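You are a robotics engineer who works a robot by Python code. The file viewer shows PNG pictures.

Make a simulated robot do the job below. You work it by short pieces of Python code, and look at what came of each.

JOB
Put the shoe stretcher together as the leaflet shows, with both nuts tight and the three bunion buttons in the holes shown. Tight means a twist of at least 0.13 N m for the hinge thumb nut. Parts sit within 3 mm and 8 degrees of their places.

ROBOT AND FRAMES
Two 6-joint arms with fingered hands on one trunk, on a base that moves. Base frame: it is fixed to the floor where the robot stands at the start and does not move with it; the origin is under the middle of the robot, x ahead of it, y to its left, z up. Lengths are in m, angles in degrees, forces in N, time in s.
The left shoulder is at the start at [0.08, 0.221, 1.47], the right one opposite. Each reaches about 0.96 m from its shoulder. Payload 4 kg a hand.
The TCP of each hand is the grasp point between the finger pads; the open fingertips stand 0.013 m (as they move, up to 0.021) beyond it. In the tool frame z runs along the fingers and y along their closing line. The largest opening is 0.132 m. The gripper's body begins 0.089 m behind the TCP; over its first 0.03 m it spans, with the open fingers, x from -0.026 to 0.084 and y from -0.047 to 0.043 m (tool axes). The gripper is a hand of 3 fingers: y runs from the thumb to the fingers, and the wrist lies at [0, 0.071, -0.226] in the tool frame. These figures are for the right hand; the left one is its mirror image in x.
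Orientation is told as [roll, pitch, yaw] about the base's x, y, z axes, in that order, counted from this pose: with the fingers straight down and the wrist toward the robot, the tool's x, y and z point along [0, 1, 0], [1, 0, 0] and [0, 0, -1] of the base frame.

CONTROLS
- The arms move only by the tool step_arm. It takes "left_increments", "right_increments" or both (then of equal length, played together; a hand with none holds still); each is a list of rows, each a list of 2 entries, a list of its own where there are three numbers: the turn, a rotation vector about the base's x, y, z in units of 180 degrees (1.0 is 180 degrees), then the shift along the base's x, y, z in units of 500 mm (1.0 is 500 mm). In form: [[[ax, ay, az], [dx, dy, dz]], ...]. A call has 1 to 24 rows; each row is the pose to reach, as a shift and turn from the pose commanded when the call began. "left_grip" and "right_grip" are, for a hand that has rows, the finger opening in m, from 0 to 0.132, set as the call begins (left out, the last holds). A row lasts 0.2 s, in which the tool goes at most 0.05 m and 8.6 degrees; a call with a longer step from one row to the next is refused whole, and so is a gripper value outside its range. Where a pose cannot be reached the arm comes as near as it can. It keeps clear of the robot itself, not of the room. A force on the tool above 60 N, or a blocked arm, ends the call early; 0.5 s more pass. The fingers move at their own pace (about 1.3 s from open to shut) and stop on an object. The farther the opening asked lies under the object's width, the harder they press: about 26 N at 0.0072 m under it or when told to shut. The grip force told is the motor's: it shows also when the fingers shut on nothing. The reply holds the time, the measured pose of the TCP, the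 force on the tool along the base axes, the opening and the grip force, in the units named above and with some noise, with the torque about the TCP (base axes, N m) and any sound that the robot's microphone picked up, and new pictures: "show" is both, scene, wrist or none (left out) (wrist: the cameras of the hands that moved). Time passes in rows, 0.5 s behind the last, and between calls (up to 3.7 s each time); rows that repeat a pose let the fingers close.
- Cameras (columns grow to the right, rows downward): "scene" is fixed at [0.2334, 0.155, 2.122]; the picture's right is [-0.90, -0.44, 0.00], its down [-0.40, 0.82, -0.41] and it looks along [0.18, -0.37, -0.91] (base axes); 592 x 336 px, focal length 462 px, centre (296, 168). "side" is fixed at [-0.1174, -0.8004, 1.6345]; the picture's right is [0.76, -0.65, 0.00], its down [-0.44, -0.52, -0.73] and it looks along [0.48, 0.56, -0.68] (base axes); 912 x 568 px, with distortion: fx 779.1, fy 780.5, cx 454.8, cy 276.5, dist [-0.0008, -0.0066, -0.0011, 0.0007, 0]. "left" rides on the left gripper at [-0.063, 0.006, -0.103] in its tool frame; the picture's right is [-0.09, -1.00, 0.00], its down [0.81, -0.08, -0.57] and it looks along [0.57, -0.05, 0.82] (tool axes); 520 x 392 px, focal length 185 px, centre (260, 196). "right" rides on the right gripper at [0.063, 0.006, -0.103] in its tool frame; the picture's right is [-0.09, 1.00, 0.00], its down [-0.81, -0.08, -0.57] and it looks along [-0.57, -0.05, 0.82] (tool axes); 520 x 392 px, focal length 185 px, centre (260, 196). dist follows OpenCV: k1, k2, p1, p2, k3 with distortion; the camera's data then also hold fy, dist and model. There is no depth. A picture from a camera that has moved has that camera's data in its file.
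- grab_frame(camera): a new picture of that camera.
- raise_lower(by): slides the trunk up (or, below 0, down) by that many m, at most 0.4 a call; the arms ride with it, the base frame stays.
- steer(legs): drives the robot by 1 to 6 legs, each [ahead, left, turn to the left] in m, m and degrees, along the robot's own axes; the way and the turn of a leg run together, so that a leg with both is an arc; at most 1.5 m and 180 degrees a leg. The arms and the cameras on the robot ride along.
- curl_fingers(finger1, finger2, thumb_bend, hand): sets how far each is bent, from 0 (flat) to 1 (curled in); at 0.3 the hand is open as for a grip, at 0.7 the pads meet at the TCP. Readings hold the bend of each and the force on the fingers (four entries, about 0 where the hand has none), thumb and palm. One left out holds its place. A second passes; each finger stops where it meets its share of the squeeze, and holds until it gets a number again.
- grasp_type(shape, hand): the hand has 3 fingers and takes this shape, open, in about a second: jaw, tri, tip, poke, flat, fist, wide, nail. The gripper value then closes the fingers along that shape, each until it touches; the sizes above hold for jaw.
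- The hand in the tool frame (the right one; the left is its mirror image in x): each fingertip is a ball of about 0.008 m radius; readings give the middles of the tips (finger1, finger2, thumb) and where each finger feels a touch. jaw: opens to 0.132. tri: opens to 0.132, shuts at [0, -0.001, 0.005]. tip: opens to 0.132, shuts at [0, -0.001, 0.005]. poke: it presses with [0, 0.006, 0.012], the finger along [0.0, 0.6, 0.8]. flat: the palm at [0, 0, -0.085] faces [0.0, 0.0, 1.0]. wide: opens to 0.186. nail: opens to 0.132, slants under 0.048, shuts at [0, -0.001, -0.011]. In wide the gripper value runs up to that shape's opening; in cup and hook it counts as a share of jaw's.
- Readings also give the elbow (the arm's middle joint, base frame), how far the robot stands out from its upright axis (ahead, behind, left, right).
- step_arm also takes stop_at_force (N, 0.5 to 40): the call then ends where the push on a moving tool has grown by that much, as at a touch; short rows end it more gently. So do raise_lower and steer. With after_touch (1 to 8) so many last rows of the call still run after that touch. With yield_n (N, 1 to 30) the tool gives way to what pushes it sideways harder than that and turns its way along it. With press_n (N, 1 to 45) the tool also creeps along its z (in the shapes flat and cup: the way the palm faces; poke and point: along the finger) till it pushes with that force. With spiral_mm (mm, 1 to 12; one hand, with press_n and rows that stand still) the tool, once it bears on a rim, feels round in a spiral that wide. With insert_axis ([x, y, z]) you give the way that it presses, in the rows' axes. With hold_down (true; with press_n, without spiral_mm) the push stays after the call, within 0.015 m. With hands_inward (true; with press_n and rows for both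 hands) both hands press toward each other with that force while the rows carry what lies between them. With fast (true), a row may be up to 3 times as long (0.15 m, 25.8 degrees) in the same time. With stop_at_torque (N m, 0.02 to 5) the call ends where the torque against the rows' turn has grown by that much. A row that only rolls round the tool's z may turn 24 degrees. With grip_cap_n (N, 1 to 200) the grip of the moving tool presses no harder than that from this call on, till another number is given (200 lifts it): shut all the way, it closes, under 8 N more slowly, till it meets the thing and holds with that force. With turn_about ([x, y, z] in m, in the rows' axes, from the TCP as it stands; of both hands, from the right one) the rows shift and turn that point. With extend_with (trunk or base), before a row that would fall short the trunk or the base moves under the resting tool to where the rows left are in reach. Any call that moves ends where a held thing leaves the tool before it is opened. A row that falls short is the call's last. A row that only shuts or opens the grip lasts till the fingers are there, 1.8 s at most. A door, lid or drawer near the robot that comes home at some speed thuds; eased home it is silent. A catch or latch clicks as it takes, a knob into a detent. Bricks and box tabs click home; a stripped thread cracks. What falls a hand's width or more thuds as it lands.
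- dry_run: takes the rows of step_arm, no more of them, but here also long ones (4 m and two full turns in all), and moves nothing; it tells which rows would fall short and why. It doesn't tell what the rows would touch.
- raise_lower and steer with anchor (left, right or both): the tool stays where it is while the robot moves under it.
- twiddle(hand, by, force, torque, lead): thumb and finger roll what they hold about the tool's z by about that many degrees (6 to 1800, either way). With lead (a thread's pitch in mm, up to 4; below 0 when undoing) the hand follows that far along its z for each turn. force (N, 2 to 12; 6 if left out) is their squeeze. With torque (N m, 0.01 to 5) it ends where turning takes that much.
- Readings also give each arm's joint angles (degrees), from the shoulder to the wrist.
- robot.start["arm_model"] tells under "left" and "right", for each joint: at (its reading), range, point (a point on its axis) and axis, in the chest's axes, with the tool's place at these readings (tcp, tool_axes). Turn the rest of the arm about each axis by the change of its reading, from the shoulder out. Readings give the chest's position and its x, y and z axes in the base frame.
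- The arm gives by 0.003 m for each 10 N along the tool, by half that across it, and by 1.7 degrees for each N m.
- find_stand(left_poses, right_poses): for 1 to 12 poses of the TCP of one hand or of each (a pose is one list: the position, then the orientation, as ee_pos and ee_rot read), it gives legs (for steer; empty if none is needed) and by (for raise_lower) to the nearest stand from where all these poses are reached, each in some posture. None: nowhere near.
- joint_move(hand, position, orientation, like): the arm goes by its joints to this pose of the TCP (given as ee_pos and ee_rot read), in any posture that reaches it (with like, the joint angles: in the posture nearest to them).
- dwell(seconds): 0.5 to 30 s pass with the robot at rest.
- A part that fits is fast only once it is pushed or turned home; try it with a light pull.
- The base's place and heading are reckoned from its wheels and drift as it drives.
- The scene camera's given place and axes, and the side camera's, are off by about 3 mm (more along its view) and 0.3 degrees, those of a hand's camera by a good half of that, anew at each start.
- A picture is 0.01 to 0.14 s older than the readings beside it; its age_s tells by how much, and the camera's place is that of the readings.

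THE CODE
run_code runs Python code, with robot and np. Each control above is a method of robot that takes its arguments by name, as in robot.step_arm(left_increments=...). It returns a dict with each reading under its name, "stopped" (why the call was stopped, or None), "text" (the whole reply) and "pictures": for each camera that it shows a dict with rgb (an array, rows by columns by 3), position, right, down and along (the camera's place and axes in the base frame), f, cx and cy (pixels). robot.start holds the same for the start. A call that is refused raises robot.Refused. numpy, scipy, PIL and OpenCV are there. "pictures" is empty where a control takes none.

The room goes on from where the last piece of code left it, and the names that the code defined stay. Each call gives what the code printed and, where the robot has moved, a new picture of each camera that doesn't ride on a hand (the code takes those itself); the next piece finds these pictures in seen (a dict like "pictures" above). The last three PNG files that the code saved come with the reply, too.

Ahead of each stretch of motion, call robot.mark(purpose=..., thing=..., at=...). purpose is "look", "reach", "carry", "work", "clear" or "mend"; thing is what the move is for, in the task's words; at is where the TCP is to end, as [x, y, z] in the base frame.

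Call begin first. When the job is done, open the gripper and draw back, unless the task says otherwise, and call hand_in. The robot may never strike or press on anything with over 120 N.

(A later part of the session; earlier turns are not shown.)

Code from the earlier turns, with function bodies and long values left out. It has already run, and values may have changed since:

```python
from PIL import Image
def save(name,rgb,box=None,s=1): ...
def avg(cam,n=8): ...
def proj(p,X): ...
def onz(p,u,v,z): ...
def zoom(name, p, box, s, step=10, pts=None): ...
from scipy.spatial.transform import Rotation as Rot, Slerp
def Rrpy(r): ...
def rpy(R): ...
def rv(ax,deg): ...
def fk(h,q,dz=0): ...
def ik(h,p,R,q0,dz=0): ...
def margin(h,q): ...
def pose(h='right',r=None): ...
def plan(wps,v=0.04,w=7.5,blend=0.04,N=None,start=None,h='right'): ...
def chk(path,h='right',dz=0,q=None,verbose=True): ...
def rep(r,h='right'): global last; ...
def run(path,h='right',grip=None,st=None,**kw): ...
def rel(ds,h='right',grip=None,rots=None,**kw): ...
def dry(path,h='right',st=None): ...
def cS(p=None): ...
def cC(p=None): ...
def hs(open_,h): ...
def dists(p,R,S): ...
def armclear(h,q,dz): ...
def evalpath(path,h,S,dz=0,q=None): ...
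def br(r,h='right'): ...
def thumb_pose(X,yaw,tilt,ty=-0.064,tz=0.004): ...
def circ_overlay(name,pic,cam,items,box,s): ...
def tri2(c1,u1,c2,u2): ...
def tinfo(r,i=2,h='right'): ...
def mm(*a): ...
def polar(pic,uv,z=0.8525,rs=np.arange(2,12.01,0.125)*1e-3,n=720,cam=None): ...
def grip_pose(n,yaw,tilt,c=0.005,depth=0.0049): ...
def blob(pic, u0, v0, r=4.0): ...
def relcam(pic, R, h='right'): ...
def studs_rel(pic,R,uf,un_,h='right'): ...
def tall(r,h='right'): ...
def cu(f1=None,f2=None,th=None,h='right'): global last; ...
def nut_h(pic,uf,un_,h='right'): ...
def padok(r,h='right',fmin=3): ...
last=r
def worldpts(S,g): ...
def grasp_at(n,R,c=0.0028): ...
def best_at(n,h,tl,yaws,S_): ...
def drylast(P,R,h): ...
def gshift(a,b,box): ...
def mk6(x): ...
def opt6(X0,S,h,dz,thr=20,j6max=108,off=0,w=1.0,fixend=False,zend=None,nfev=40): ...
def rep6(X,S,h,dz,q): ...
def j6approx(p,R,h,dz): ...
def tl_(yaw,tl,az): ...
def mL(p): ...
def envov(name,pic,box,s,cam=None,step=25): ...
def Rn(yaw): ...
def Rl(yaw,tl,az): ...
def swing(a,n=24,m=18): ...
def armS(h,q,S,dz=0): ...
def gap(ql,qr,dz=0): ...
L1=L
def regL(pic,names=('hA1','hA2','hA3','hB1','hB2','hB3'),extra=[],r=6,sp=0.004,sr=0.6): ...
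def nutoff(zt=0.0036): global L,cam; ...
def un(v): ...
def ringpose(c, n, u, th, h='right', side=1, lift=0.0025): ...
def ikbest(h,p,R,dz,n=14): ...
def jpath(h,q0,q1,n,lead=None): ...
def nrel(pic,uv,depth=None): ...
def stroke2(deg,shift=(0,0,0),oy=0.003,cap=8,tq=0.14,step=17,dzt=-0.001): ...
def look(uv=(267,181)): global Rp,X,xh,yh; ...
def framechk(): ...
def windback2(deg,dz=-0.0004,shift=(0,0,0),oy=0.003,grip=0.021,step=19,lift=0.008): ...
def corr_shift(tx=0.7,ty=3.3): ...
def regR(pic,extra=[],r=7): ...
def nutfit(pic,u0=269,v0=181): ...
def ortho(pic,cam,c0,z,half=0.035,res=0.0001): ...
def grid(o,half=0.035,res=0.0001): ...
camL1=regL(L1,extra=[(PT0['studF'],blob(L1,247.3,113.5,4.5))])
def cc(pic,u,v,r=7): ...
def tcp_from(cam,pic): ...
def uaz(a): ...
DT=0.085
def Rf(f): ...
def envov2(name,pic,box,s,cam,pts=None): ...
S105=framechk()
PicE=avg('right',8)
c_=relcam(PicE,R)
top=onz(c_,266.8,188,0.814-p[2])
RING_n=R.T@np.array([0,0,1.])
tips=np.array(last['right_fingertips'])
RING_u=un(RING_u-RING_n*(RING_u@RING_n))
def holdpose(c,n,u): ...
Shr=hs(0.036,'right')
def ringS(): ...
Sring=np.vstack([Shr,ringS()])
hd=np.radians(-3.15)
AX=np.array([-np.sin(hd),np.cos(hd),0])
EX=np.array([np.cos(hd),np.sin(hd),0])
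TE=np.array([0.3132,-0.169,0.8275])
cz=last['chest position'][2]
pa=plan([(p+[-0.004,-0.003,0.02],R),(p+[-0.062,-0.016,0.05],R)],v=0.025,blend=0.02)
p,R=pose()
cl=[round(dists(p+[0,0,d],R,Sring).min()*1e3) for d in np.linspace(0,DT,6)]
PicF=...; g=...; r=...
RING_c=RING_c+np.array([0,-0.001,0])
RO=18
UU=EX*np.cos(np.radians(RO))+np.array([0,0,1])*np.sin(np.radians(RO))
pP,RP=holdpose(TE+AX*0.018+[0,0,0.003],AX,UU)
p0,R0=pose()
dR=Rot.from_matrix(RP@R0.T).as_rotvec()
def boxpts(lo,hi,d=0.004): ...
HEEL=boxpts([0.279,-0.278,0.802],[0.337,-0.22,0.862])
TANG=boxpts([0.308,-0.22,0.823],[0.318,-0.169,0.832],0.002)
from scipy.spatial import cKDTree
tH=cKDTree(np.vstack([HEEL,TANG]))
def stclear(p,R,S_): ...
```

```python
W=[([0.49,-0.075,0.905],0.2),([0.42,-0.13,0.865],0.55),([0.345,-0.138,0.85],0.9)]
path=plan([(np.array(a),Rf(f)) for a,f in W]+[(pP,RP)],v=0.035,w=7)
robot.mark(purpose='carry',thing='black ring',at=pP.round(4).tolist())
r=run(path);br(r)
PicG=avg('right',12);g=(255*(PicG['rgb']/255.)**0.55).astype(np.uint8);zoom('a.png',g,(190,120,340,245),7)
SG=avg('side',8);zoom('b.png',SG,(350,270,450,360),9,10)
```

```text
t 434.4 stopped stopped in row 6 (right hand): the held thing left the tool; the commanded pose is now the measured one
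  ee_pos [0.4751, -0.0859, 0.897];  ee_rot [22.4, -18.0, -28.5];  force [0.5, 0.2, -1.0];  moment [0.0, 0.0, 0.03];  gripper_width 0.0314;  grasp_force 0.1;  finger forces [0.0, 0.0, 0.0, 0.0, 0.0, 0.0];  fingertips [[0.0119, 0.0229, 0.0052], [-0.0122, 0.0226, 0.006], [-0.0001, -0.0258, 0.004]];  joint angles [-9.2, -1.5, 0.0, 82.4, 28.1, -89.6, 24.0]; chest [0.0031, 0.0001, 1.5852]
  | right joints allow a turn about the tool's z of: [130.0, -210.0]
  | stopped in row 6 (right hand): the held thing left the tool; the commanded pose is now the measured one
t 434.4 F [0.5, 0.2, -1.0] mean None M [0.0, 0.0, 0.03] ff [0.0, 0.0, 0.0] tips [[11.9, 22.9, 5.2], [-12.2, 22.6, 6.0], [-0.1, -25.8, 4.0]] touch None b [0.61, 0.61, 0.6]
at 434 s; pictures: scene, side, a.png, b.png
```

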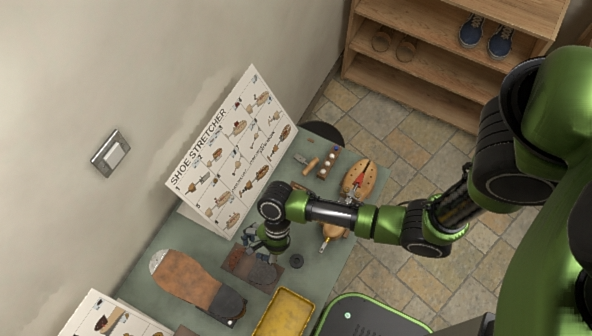

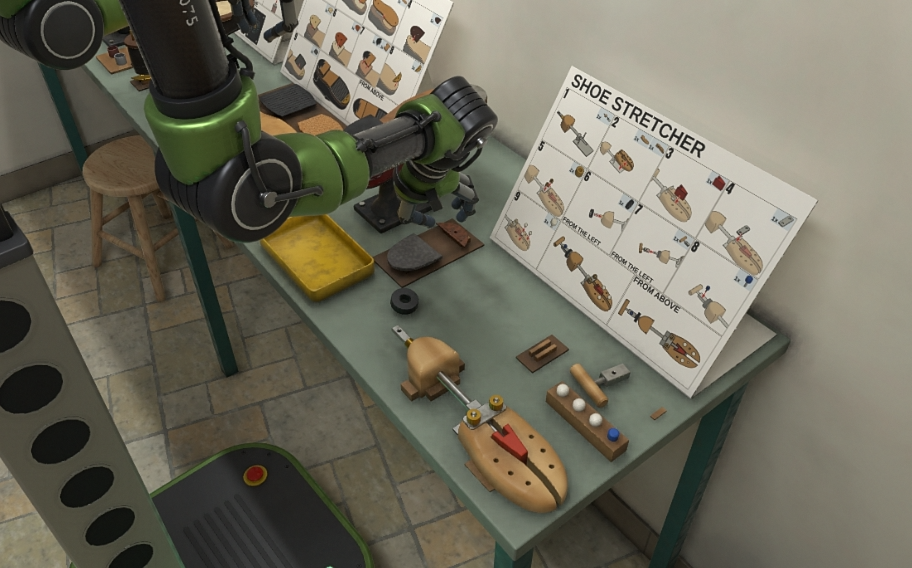

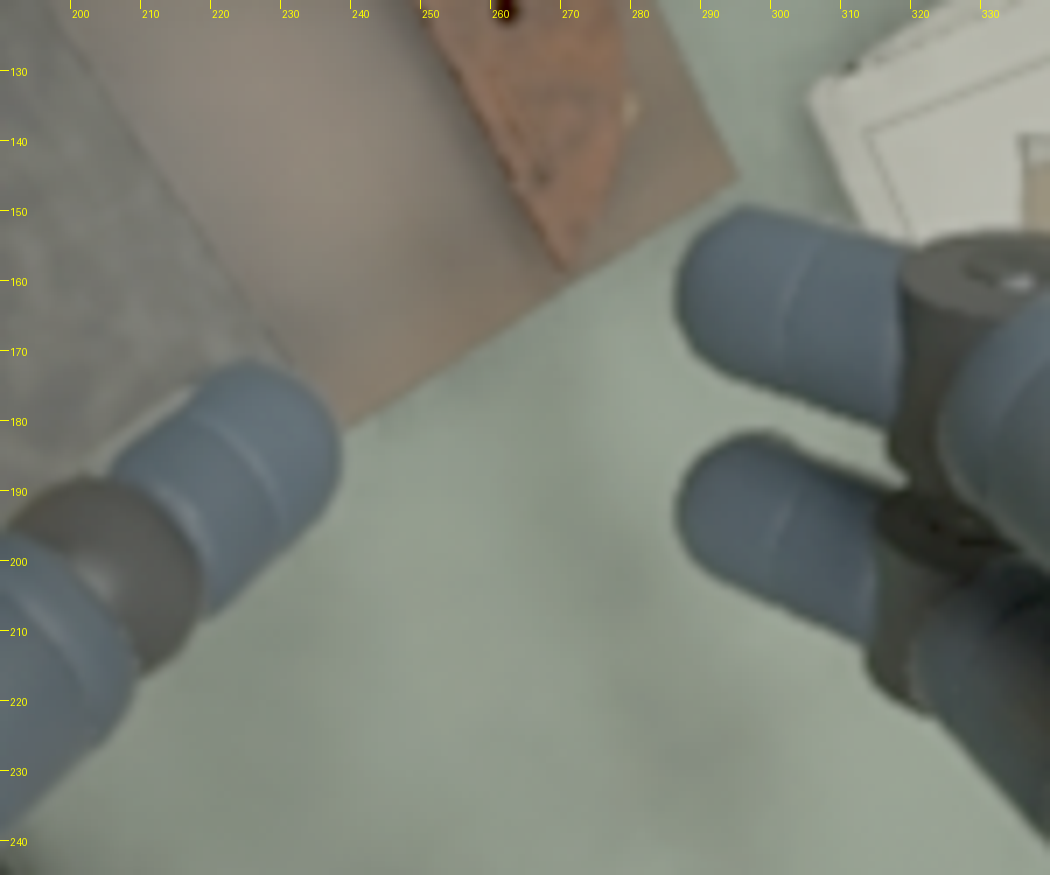

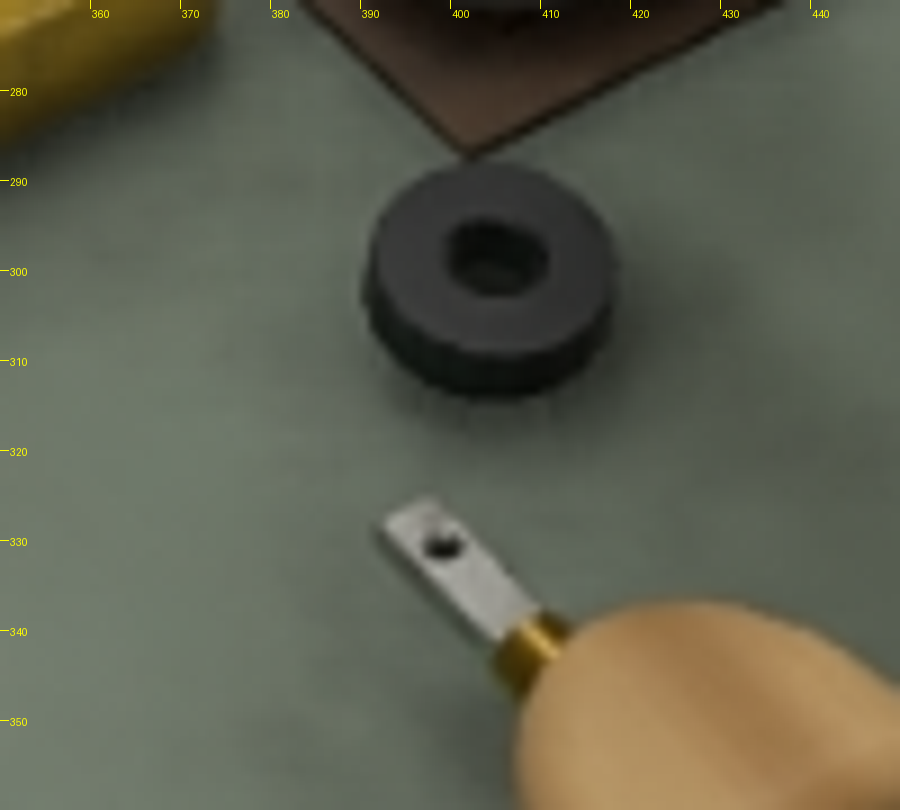

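```python
print([l for l in last['text'].split('\n') if 'ound' in l or 'thud' in l])
SG=avg('side',10);CG=avg('scene',10)
a=onz(cS(SG),404.9,298.6,0.814);print(a)
u,v=proj(cC(CG),a);print(u,v)
zoom('a.png',(255*(CG['rgb']/255.)**0.6).astype(np.uint8),(int(u)-20,int(v)-20,int(u)+20,int(v)+20),16,5,pts=[(u,v)])
im=Image.new('RGB',(1400,700));box=(250,200,500,325)
for i,P_ in enumerate((S105,SG)): im.paste(Image.fromarray(P_['rgb']).crop((360,205,500,345)).resize((700,700),Image.BICUBIC),(700*i,0))
im.save('b.png');S=framechk()
```

```text
[]
[ 0.3681 -0.1215  0.814 ]
295.4112090470849 260.81965981011604
{'tang': [1.6, -0.3], 'hA1': [-0.7, -0.3], 'hA2': [-0.9, -0.3], 'hA3': [-1.0, -0.4], 'hB1': [-0.8, -0.4], 'hB2': [-0.9, -0.4], 'hB3': [-1.3, -0.6]}
at 434 s; pictures: a.png, b.png
```

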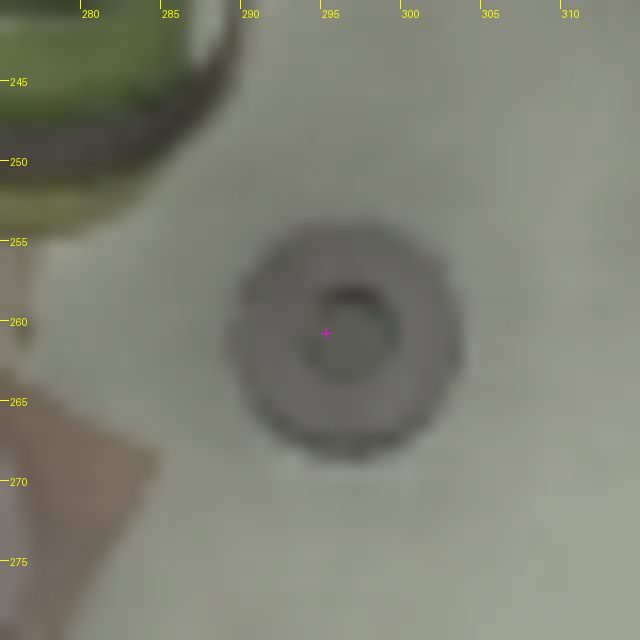

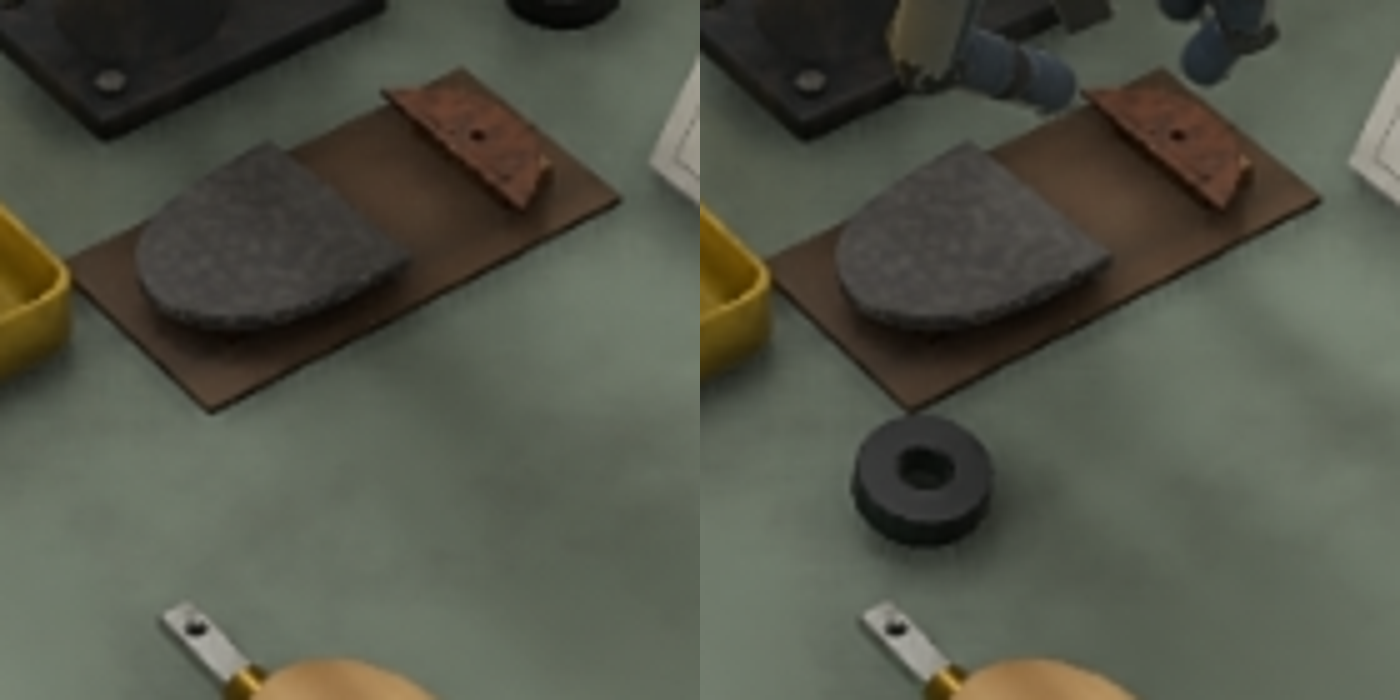

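```python
RC3=np.array([0.3665,-0.1215,0.808])
m1=onz(cS(SG),402.2,287.3,0.804);m2=onz(cS(SG),484,245,0.804);m3=onz(cS(SG),372.5,258,0.804);print('mat',m1,m2,m3)
MATP=np.array([m1+(m2-m1)*a+(m3-m1)*b for a in np.linspace(0,0.6,45) for b in np.linspace(0,0.6,25)]);tM=cKDTree(MATP)
STAND=boxpts([0.425,-0.345,0.802],[0.485,-0.305,0.82]);tS=cKDTree(STAND)
def nails(op):
    t=op/2+0.008
    return np.array([[x+dx,sg*(t+0.0029),(0.004 if sg<0 else 0.005)+0.0113,0.0003] for x,sg in((0,-1),(0.012,1),(-0.012,1)) for dx in(-0.0045,0.0045)])
Sor=hs(0.048,'right');Nl=nails(0.048);cz=last['chest position'][2]
for th in (58,64,70):
  for az in (15,22,29,36):
    p,R=ringpose(RC3,[0,0,1],uaz(az),th,side=-1,lift=0.003)
    Xs=Sor[:,:3]@R.T+p;Xn=Nl[:,:3]@R.T+p;tab=Xs[:,2]-Sor[:,3]-0.802
    o=[]
    for z in (1.5,1.585):
        m,q=ikbest('right',p,R,z-cz,3);o.append(None if q is None else (round(m),round(armclear('right',q,z-cz))))
    print(th,az,'table',[round(float(tab[a:b].min()*1e3),1) for a,b in((0,4),(4,14),(28,32),(32,42),(42,99))],'nails',((Xn[[0,1,4,5],2]-0.802)*1e3).round(1),'stretcher %.0f'%stclear(p,R,Sor)[0],'mat %.0f %.0f'%((tM.query(Xs)[0]-Sor[:,3]).min()*1e3,tM.query(Xn)[0].min()*1e3),'stand %.0f'%((tS.query(Xs)[0]-Sor[:,3]).min()*1e3),(dists(p,R,Sor)*1e3).round()[[1,3]],o)
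```

```text
mat [ 0.3859 -0.091   0.804 ] [ 0.5485 -0.0981  0.804 ] [ 0.391  -0.0067  0.804 ]
58 15 table [-0.4, 6.1, 2.1, 12.9, 31.8] nails [-2.1  5.3  1.   8.4] stretcher -2 mat 14 11 stand 57 [91.  9.] [(-3, 91), None]
58 22 table [-0.4, 6.1, 2.1, 12.9, 31.8] nails [-2.1  5.3  1.   8.4] stretcher 5 mat 11 8 stand 60 [75.  7.] [(-2, 76), None]
58 29 table [-0.4, 6.1, 2.1, 12.9, 31.8] nails [-2.1  5.3  1.   8.4] stretcher 11 mat 8 5 stand 66 [61.  7.] [(-1, 62), None]
58 36 table [-0.4, 6.1, 2.1, 12.9, 31.8] nails [-2.1  5.3  1.   8.4] stretcher 16 mat 5 2 stand 75 [49.  4.] [(1, 49), None]
64 15 table [-0.4, 4.2, 2.2, 11.2, 19.4] nails [-1.4  6.5  1.9  9.8] stretcher -2 mat 14 12 stand 46 [78. 11.] [(-1, 78), None]
64 22 table [-0.4, 4.2, 2.2, 11.2, 19.4] nails [-1.4  6.5  1.9  9.8] stretcher 6 mat 11 8 stand 49 [60.  9.] [(1, 61), None]
64 29 table [-0.4, 4.2, 2.2, 11.2, 19.4] nails [-1.4  6.5  1.9  9.8] stretcher 11 mat 8 4 stand 57 [45.  7.] [(8, 45), None]
64 36 table [-0.4, 4.2, 2.2, 11.2, 19.4] nails [-1.4  6.5  1.9  9.8] stretcher 17 mat 5 2 stand 66 [32.  4.] [None, None]
70 15 table [-0.3, 2.2, 2.2, 9.4, 6.8] nails [-0.5  7.7  2.9 11.1] stretcher -2 mat 15 11 stand 39 [64. 14.] [(8, 64), None]
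70 22 table [-0.3, 2.2, 2.2, 9.4, 6.8] nails [-0.5  7.7  2.9 11.1] stretcher 6 mat 11 7 stand 43 [45. 11.] [None, None]
70 29 table [-0.3, 2.2, 2.2, 9.4, 6.8] nails [-0.5  7.7  2.9 11.1] stretcher 12 mat 8 4 stand 51 [29.  7.] [None, None]
70 36 table [-0.3, 2.2, 2.2, 9.4, 6.8] nails [-0.5  7.7  2.9 11.1] stretcher 17 mat 5 1 stand 60 [15.  4.] [None, None]
at 434 s; pictures: none, as the robot has not moved
```

```python
def hang(c,al,ro,yawoff=0):
    # ring centre c; hand raised by al over the tang's axis, camera up, fingers toward the robot and rolled up by ro
    R=rv([0,0,1],np.degrees(hd)+yawoff)@rv([0,1,0],ro)@rv([1,0,0],-(90-al))@Rrpy([0,0,180])
    return np.array(c)-R@RC_t,R
RC_t=np.array([0,0.0012,0.0098])
S3=hs(0.036,'right');N3=nails(0.036)
for al in (24,28,32):
  for ro in (0,10,20):
    for s_ in (0.014,-0.006):
        p,R=hang(TE+AX*s_,al,ro);Xs=S3[:,:3]@R.T+p;Xn=N3[:,:3]@R.T+p;tab=Xs[:,2]-S3[:,3]-0.802
        o=[]
        for z in (1.42,1.5,1.585):
            m,q=ikbest('right',p,R,z-cz,6);o.append(None if q is None else (round(m),q[[0,1,3,4,5,6]].round().astype(int).tolist()))
        print(al,ro,s_,R[:,2].round(2),'table',[round(float(tab[a:b].min()*1e3)) for a,b in((0,14),(14,28),(28,42),(42,99))],'nail %.0f'%((Xn[:,2].min()-0.802)*1e3),(dists(p,R,S3)*1e3).round()[[0,3]],o if s_>0 else '')
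```

```text
24 0 0.014 [-0.05 -0.91 -0.41] table [19, 30, 8, 27] nail 8 [95. -0.] [(12, [-58, -4, 80, 113, 103, 36]), (19, [-58, 3, 57, 115, 96, 51]), None]
24 0 -0.006 [-0.05 -0.91 -0.41] table [19, 30, 8, 27] nail 8 [105.   5.] 
24 10 0.014 [-0.12 -0.91 -0.4 ] table [15, 35, 13, 27] nail 13 [83. -1.] [(13, [-55, -3, 81, 119, 102, 27]), (21, [-55, 3, 58, 121, 94, 41]), None]
24 10 -0.006 [-0.12 -0.91 -0.4 ] table [15, 35, 13, 27] nail 13 [87.  4.] 
24 20 0.014 [-0.19 -0.9  -0.38] table [10, 38, 18, 26] nail 9 [64. -1.] [(14, [-53, -2, 81, 125, 101, 19]), (23, [-53, 4, 59, 127, 92, 32]), None]
24 20 -0.006 [-0.19 -0.9  -0.38] table [10, 38, 18, 26] nail 9 [69.  3.] 
28 0 0.014 [-0.05 -0.88 -0.47] table [20, 30, 9, 36] nail 8 [98.  9.] [(14, [-57, -6, 84, 115, 101, 36]), (20, [-57, 0, 63, 117, 95, 50]), None]
28 0 -0.006 [-0.05 -0.88 -0.47] table [20, 30, 9, 36] nail 8 [106.  13.] 
28 10 0.014 [-0.13 -0.88 -0.46] table [15, 34, 14, 36] nail 13 [82.  8.] [(14, [-54, -4, 85, 121, 101, 28]), (22, [-54, 1, 64, 122, 93, 41]), None]
28 10 -0.006 [-0.13 -0.88 -0.46] table [15, 34, 14, 36] nail 13 [87. 13.] 
28 20 0.014 [-0.21 -0.87 -0.44] table [10, 38, 18, 35] nail 9 [61.  7.] [(14, [-51, -3, 84, 127, 101, 20]), (24, [-51, 2, 64, 128, 91, 32]), None]
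28 20 -0.006 [-0.21 -0.87 -0.44] table [10, 38, 18, 35] nail 9 [66. 12.] 
32 0 0.014 [-0.05 -0.85 -0.53] table [20, 30, 10, 45] nail 8 [101.  17.] [(15, [-57, -7, 88, 117, 100, 36]), (22, [-57, -2, 68, 118, 93, 50]), (30, [-57, 12, 32, 117, 83, 70])]
32 0 -0.006 [-0.05 -0.85 -0.53] table [20, 30, 10, 45] nail 8 [108.  21.] 
32 10 0.014 [-0.14 -0.84 -0.52] table [15, 34, 14, 44] nail 13 [81. 17.] [(16, [-53, -6, 89, 123, 99, 28]), (24, [-53, -1, 69, 124, 91, 40]), (33, [-53, 12, 35, 123, 79, 58])]
32 10 -0.006 [-0.14 -0.84 -0.52] table [15, 34, 14, 44] nail 13 [87. 21.] 
32 20 0.014 [-0.23 -0.84 -0.5 ] table [11, 38, 19, 43] nail 9 [58. 15.] [(15, [-50, -4, 88, 129, 100, 20]), (24, [-50, 1, 69, 130, 91, 31]), (32, [-50, 13, 34, -51, -77, -132])]
32 20 -0.006 [-0.23 -0.84 -0.5 ] table [11, 38, 19, 43] nail 9 [64. 20.]
at 434 s; pictures: none, as the robot has not moved
```

```python
for chz in (1.585,1.54,1.50):
  dz=chz-cz
  for ypick in (150,175):
    Rg=Rrpy([0,0,ypick]);pg=RC3-Rg@RC_t
    p0,R0=pose()
    a1=plan([(np.array([0.42,-0.11,0.88]),Rrpy([8,-6,(ypick-28)/2])),(pg+[0,0,0.03],Rg),(pg,Rg)],N=24)
    q1=chk(a1,'right',dz,verbose=False)
    ph,Rh=hang(TE+AX*0.014,28,12)
    a2=plan([(pg+[0,0,0.02],Rg),(ph+[0.005,0.005,0.012],hang(TE,45,8)[1]),(ph,Rh)],start=(pg,Rg),N=12)
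    q2=chk(a2,'right',dz,q1[-1],verbose=False)
    pv,Rv=hang(TE-AX*0.008,88,0);pe,_=hang(TE-AX*0.045,88,0)
    a3=plan([(pv,Rv),(pe,Rv)],start=(ph,Rh),N=8);q3=chk(a3,'right',dz,q2[-1],verbose=False)
    err=np.linalg.norm(fk('right',q2[-1],dz)[0]-ph)
    print(chz,ypick,[round(margin('right',q)) for q in q1[::2]],[round(margin('right',q)) for q in q2],[round(margin('right',q)) for q in q3],'err %.4f'%err,q2[-1].round())
zoom('a.png',(255*(L1['rgb']/255.)**0.7).astype(np.uint8),(50,145,100,185),20,5)
```

```text
1.585 150 [23, 16, 10, 7, 7, 9, 13, 19, 27, 37, 48, 54] [54, 54, 51, 48, 45, 42, 40, 38, 37, 36, 28, 10] [-16, -36, -48, -58, -65, -69, -71, -71] err 0.0002 [ -54.   22.    0.   12.  -59.  -76. -115.]
1.585 175 [23, 15, 10, 8, 8, 12, 18, 27, 37, 50, 53, 43] [43, 45, 46, 46, 46, 46, 42, 39, 36, 35, 27, 10] [36, 39, 45, 45, 44, 38, 23, 13] err 0.0002 [ -54.   22.    0.   12.  -59.  -76. -115.]
1.54 150 [16, 8, 3, -1, -1, 1, 6, 12, 21, 31, 42, 51] [51, 48, 45, 42, 39, 37, 35, 33, 31, 29, 28, 28] [29, 33, 38, 39, 38, 32, 19, 10] err 0.0000 [ -54.    6.    0.   50.  -56.  -87. -134.]
1.54 175 [16, 8, 2, 0, 1, 5, 11, 20, 31, 43, 50, 37] [38, 39, 40, 40, 40, 39, 37, 33, 31, 29, 28, 28] [29, 33, 38, 39, 38, 32, 19, 10] err 0.0000 [ -54.    6.    0.   50.  -56.  -87. -134.]
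1.5 150 [10, 2, -4, -8, -8, -6, -1, 6, 15, 25, 37, 46] [46, 43, 40, 37, 35, 32, 30, 28, 26, 24, 23, 23] [24, 29, 33, 34, 33, 28, 16, 7] err 0.0000 [ -54.    1.    0.   64.  -56.  -92. -141.]
1.5 175 [10, 1, -5, -7, -6, -2, 5, 14, 25, 38, 43, 33] [34, 35, 35, 35, 35, 34, 32, 29, 26, 24, 23, 23] [24, 29, 33, 34, 33, 28, 16, 7] err 0.0000 [ -54.    1.    0.   64.  -56.  -92. -141.]
at 434 s; pictures: a.png
```

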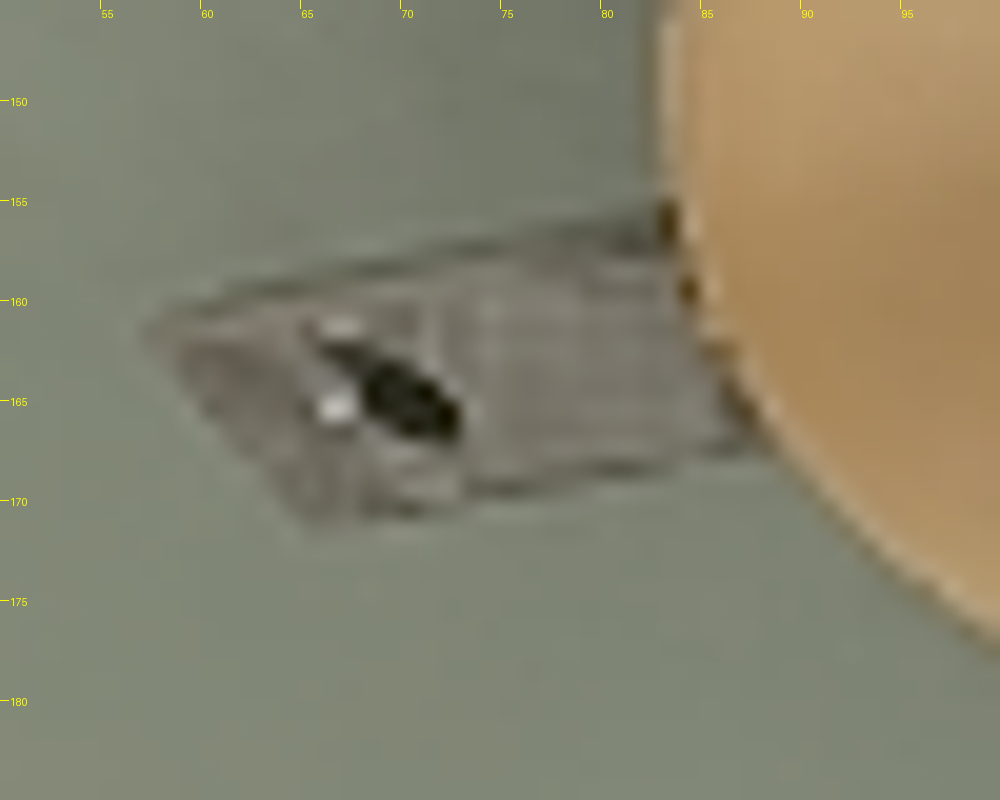

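```python
ct=np.array([0.3116,-0.19,0.8315])
oA=grid(ortho(L1,camL1,ct,0.8315));oB=grid(ortho(SG,cS(SG),ct+[0.0015,0,0],0.8315))
im=Image.new('RGB',(1400,700));im.paste(oA,(0,0));im.paste(oB,(700,0));im.save('a.png')
zoom('b.png',(255*(SG['rgb']/255.)**0.7).astype(np.uint8),(385,318,425,355),24,5)
```

```text
at 434 s; pictures: a.png, b.png
```

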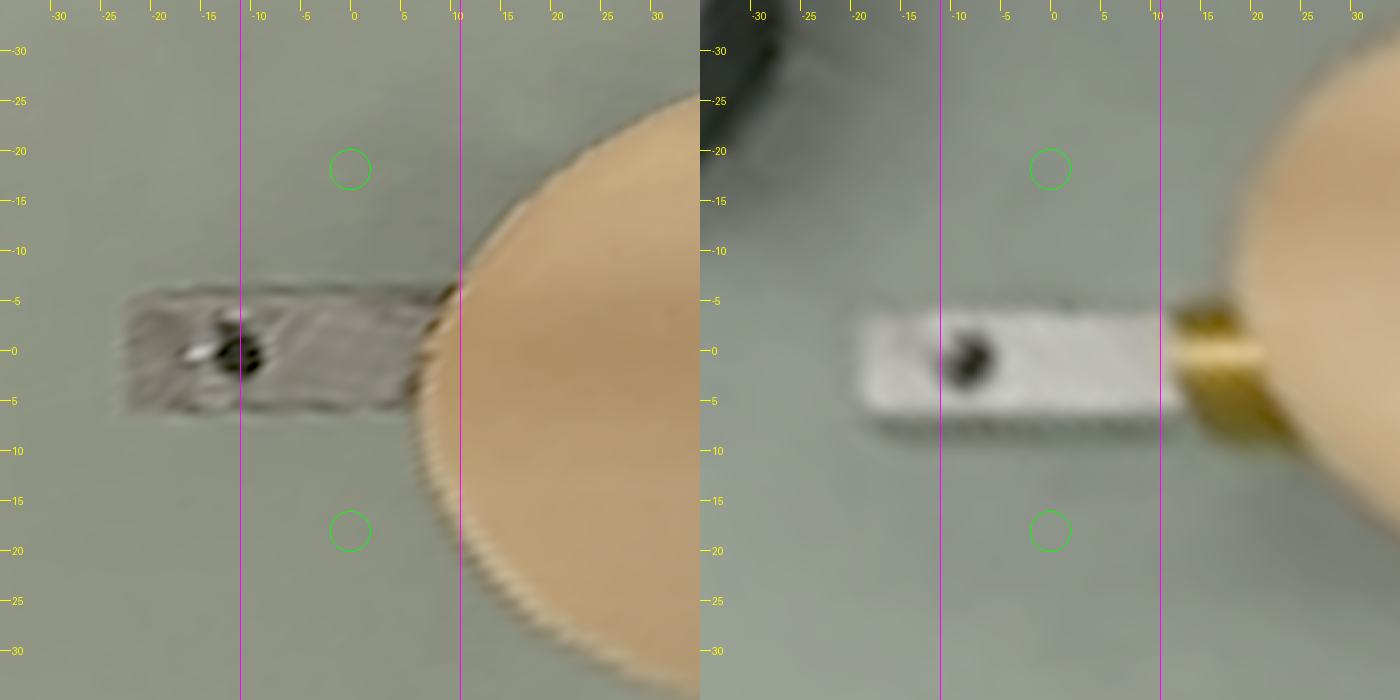

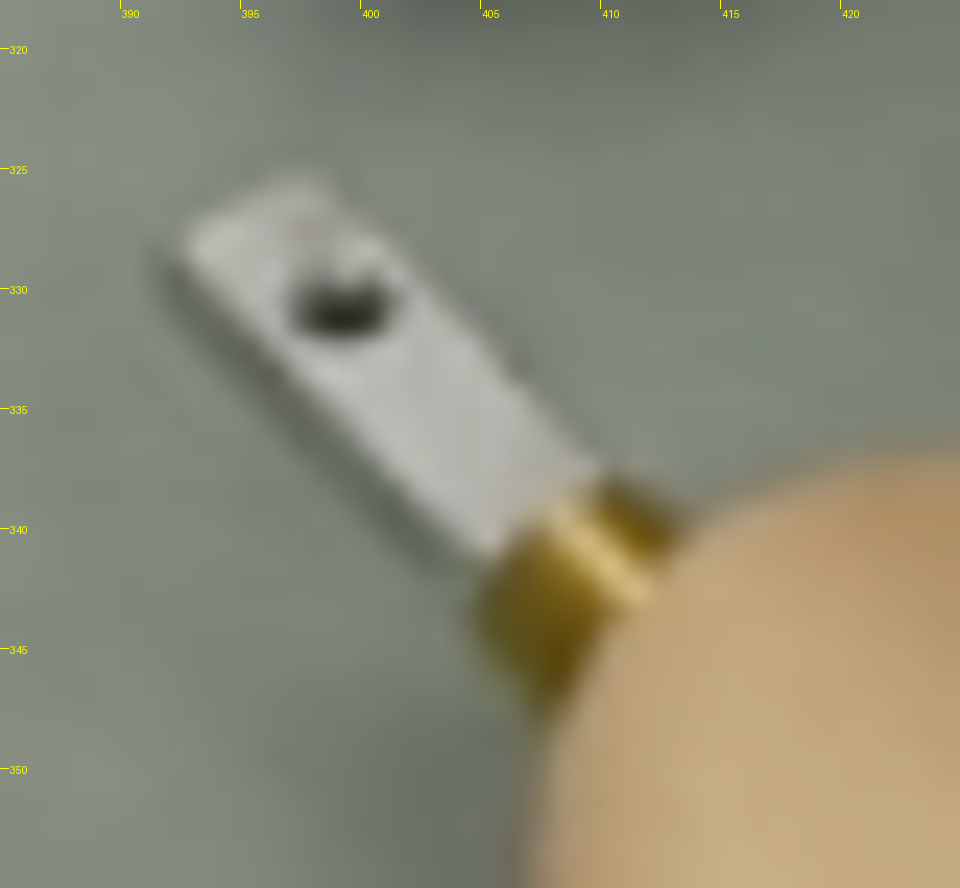

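```python
TE=np.array([0.3133,-0.1695,0.828])
qq=np.array([-54,10,0,40,-56,-85,-130.])
for s_ in (0.014,0.004,-0.006,-0.016,-0.026,-0.044):
  o=[]
  for al in (14,17,20,24,28):
    p,R=hang(TE+AX*s_,al,12);Xs=S3[:,:3]@R.T+p;tab=Xs[:,2]-S3[:,3]-0.802
    q,e=ik('right',p,R,qq,1.535-cz)
    o.append((al,round(float(tab[42:].min()*1e3)),round(dists(p,R,S3)[3]*1e3),round(margin('right',q)) if e<1e-4 else None))
  print(s_,o)
print(S3[-16:].round(3))
```

```text
0.014 [(14, 6, -9, None), (17, 12, -9, 21), (20, 19, -8, 26), (24, 27, 0, 26), (28, 36, 8, 27)]
0.004 [(14, 6, -9, None), (17, 12, -9, 27), (20, 19, -7, 26), (24, 27, 0, 27), (28, 36, 9, 28)]
-0.006 [(14, 6, -9, 15), (17, 12, -8, 27), (20, 19, -5, 27), (24, 27, 4, 27), (28, 36, 13, 28)]
-0.016 [(14, 6, -10, 23), (17, 12, -8, 27), (20, 19, -1, 27), (24, 27, 9, 28), (28, 36, 17, 29)]
-0.026 [(14, 6, -1, 27), (17, 12, -1, 27), (20, 19, 3, 27), (24, 27, 12, 28), (28, 36, 22, 29)]
-0.044 [(14, 6, 12, 27), (17, 12, 17, 28), (20, 19, 19, 28), (24, 27, 25, 29), (28, 36, 33, 31)]
[[ 0.     0.012 -0.143  0.031]
 [ 0.     0.02  -0.155  0.032]
 [ 0.     0.028 -0.166  0.034]
 [ 0.     0.037 -0.178  0.035]
 [ 0.     0.045 -0.19   0.036]
 [ 0.     0.071 -0.226  0.052]
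 [ 0.03   0.004 -0.112  0.006]
 [ 0.039  0.004 -0.111  0.006]
 [ 0.048  0.005 -0.11   0.006]
 [ 0.057  0.005 -0.109  0.006]
 [ 0.066  0.005 -0.108  0.006]
 [ 0.066  0.005 -0.108  0.014]
 [ 0.074  0.005 -0.118  0.014]
 [-0.04   0.    -0.112  0.011]
 [-0.04   0.    -0.124  0.011]
 [-0.04   0.    -0.136  0.011]]
at 434 s; pictures: none, as the robot has not moved
```

```python
def torows(path,st):
    out=[];prev=np.zeros(3)
    for p,R in path:
        v=Rot.from_matrix(R@st[1].T).as_rotvec();n_=np.linalg.norm(v)
        if n_>1e-6:
            w=v*(1-2*np.pi/n_)
            if np.linalg.norm(w-prev)<np.linalg.norm(v-prev): v=w
        prev=v;out.append([(v/np.pi).tolist(),((p-st[0])/0.5).tolist()])
    return out
YP=160
Rg=rv([0,0,1],YP)@Rrpy([-2,-1,0]);print(Rg[:,2],Rg[:,0])
pg=RC3-Rg@RC_t
a1=plan([(np.array([0.44,-0.105,0.875]),Rrpy([8,-8,30])),(np.array([0.39,-0.12,0.862]),Rrpy([0,-2,110])),(pg+[0,0,0.04],Rg)],N=24,w=8.3,blend=0.02)
st=pose();print(max([round(np.degrees(Rot.from_matrix(b[1]@a[1].T).magnitude()),2) for a,b in zip([st]+a1,a1)]))
Sor=hs(0.05,'right');qs=evalpath(a1,'right',Sor);print([round(stclear(a,b,Sor)[0]) for a,b in a1],dry(a1))
```

```text
[-0.0045  0.0388 -0.9992] [-0.3424 -0.9389 -0.0349]
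8.31
n 24 margin [23, 19, 15, 12, 9, 8, 7, 7, 7, 9, 11, 13, 16, 19, 23, 27, 31, 36, 41, 47, 53, 52, 50, 50]
 clear [53, 50, 47, 45, 44, 44, 46, 46, 44, 42, 41, 39, 37, 36, 34, 33, 31, 31, 33, 37, 41, 47, 47, 46] arm 115
[144, 134, 125, 117, 110, 103, 98, 93, 89, 85, 82, 80, 79, 79, 80, 81, 82, 80, 73, 66, 59, 52, 48, 46] every row is in reach
at 434 s; pictures: scene, side
```

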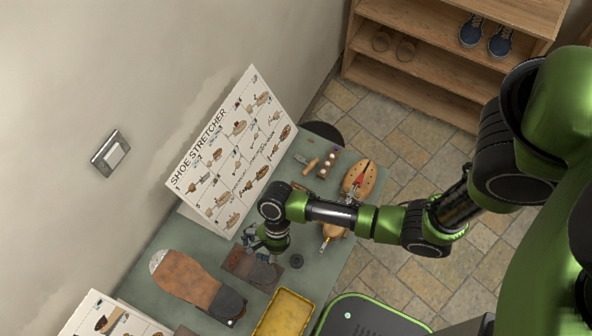

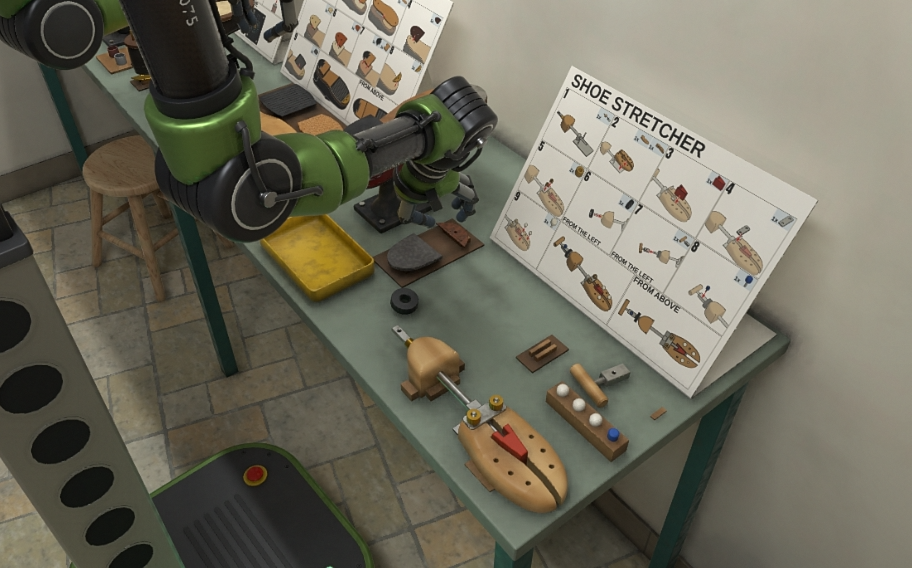

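```python
robot.mark(purpose='mend',thing='black ring',at=pg.round(4).tolist())
r=run(a1,grip=0.051)
PicH=avg('right',10);p,R=pose()
def wcam(pic):
    p,R=pose();c_=relcam(pic,R);c_['position']=c_['position']+p;return c_
c_=wcam(PicH);u,v=proj(c_,RC3+[0,0,0.006])
g=(255*(PicH['rgb']/255.)**0.55).astype(np.uint8)
circ_overlay('a.png',g,c_,[('d',RC3+[0,0,0.006],0.02),('d',RC3+[0,0,0.006],0.0084),('d',RC3-[0,0,0.006],0.02)],(int(u)-45,int(v)-40,int(u)+45,int(v)+40),11)
save('b.png',PicH['rgb'],None,2);print(u,v)
```

```text
t 439.6 stopped None
  ee_pos [0.3686, -0.1228, 0.8582];  ee_rot [-1.7, -0.8, 160.0];  force [1.1, -0.7, 0.0];  moment [-0.03, -0.02, -0.02];  gripper_width 0.0508;  grasp_force 0.1;  finger forces [0.0, 0.0, 0.0, 0.1, 0.0, 0.0];  fingertips [[0.0116, 0.0324, 0.005], [-0.012, 0.033, 0.0054], [0.0, -0.0352, 0.0039]];  joint angles [-27.4, -16.4, 0.0, 90.5, -35.8, -50.1, -114.5]; chest [0.0029, 0.0004, 1.5853]
  | right joints allow a turn about the tool's z of: [320.0, -30.0]
264.2252906668184 155.00577315562322
at 440 s; pictures: scene, side, a.png, b.png
```

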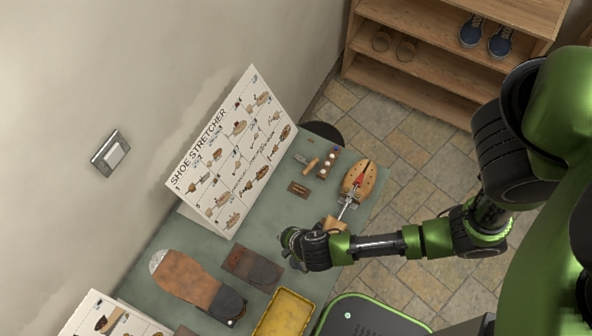

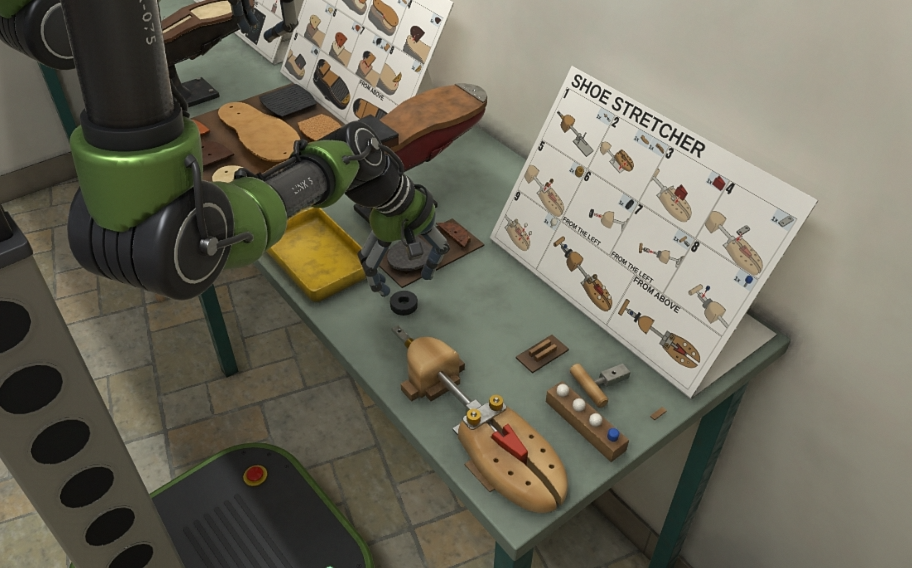

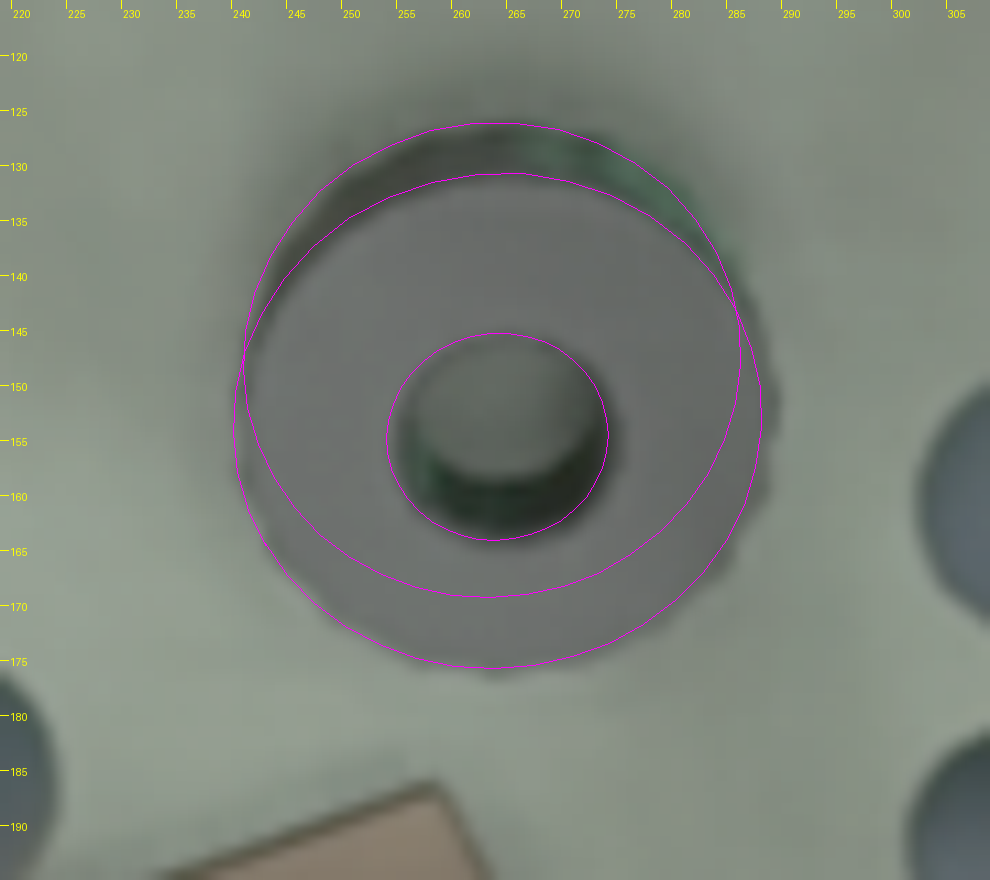

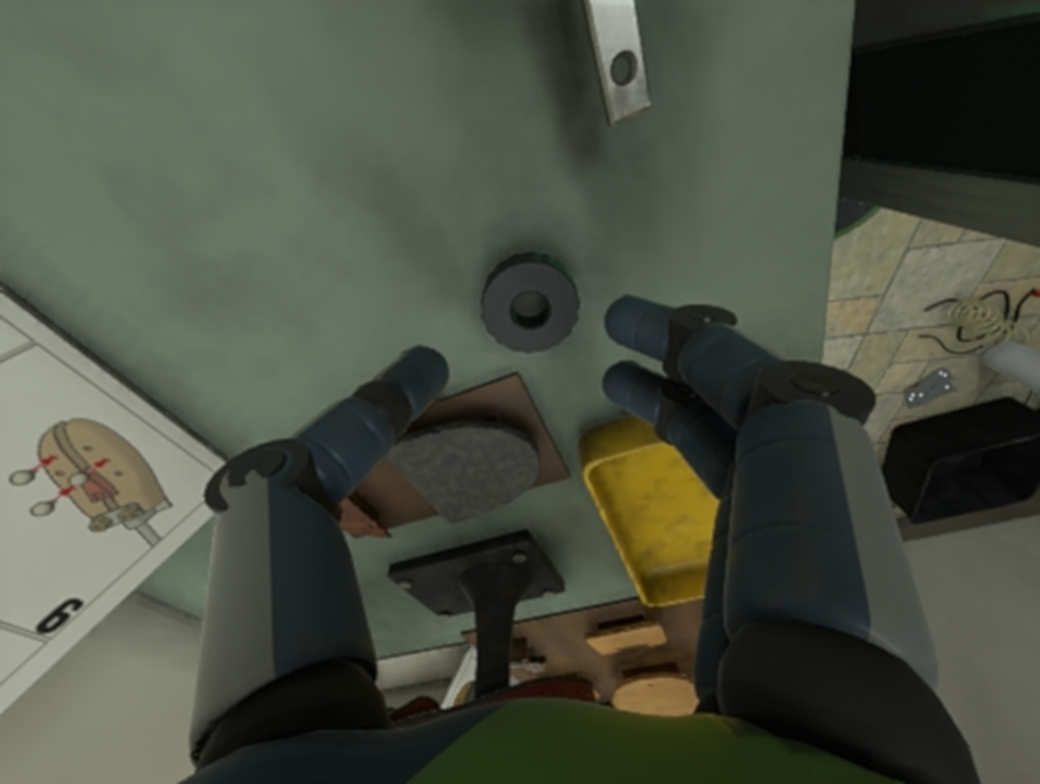

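```python
Xr=onz(c_,265.1,155.5,0.814);print(Xr,'tang',[onz(c_,u_,v_,0.831).round(4) for u_,v_ in((306,62.5),(325,52.5),(311.7,34))])
zoom('b.png',(255*(PicH['rgb']/255.)**0.7).astype(np.uint8),(275,0,345,75),12,5)
s=Xr-RC3;s[2]=0
p,R=pose();s=s+np.r_[(pg-p)[:2],0]*0.5;print(s)
r=robot.raise_lower(by=-0.028);rep(r)
r=rel([s+[0,0,-z] for z in (0.004,0.008,0.011,0.013,0.015,0.0165,0.018,0.0195,0.021)],stop_at_force=2.5);br(r)
p,R=pose();print(np.array(r['right_fingertips'])@R.T+p)
PicI=avg('right',10);c_=wcam(PicI);g=(255*(PicI['rgb']/255.)**0.55).astype(np.uint8)
circ_overlay('a.png',g,c_,[('d',Xr,0.02),('d',Xr,0.0084)]+[('ball',t,0.008) for t in np.array(r['right_fingertips'])@R.T+p],(190,135,340,235),7)
```

```text
[ 0.366  -0.1208  0.814 ] tang [array([ 0.3198, -0.169 ,  0.831 ]), array([ 0.3091, -0.1688,  0.831 ]), array([ 0.3136, -0.1794,  0.831 ])]
[-0.001  0.001  0.   ]
t 440.5 stopped None
  ee_pos [0.3673, -0.1227, 0.831];  ee_rot [-1.7, -0.8, 159.9];  force [0.9, -0.1, 0.3];  moment [0.0, 0.04, 0.0];  gripper_width 0.0508;  grasp_force 0.1;  finger forces [0.1, 0.0, 0.1, 0.1, 0.0, 0.0];  fingertips [[0.0116, 0.0324, 0.005], [-0.012, 0.033, 0.0054], [0.0, -0.0352, 0.0039]];  joint angles [-27.5, -16.5, 0.0, 90.6, -35.9, -50.2, -114.3]; chest [0.0024, 0.0003, 1.5572]
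t 442.5 stopped stopped in row 7 (right hand): the force on the tool changed by as much as was asked; the commanded pose now lies on the row's line, as far along as the tool got
  ee_pos [0.3673, -0.1213, 0.815];  ee_rot [-1.7, -0.8, 159.9];  force [-1.2, 1.1, 2.2];  moment [0.0, -0.02, 0.02];  gripper_width 0.051;  grasp_force 0.1;  finger forces [0.5, 0.0, 0.1, 0.0, 1.2, 0.1];  fingertips [[0.0122, 0.0338, 0.0048], [-0.012, 0.033, 0.0054], [0.0003, -0.0339, 0.0032]];  joint angles [-27.7, -15.4, 0.0, 86.8, -37.4, -48.1, -111.8]; chest [0.0019, 0.0004, 1.5575]
  | right_touch: [[0.0162, 0.0337, 0.0151], -, [0.0054, -0.0364, 0.014]]
  | right joints allow a turn about the tool's z of: [320.0, -30.0]
  | stopped in row 7 (right hand): the force on the tool changed by as much as was asked; the commanded pose now lies on the row's line, as far along as the tool got
t 442.5 F [-1.2, 1.1, 2.2] mean None M [0.0, -0.02, 0.02] ff [0.5, 0.0, 1.2] tips [[12.2, 33.8, 4.8], [-12.0, 33.0, 5.4], [0.3, -33.9, 3.2]] touch [[0.0162, 0.0337, 0.0151], None, [0.0054, -0.0364, 0.014]] b [0.54, 0.55, 0.54]
[[ 0.3314 -0.121   0.8103]
 [ 0.3404 -0.0985  0.8104]
 [ 0.399  -0.1331  0.8113]]
at 443 s; pictures: scene, side, b.png, a.png
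```

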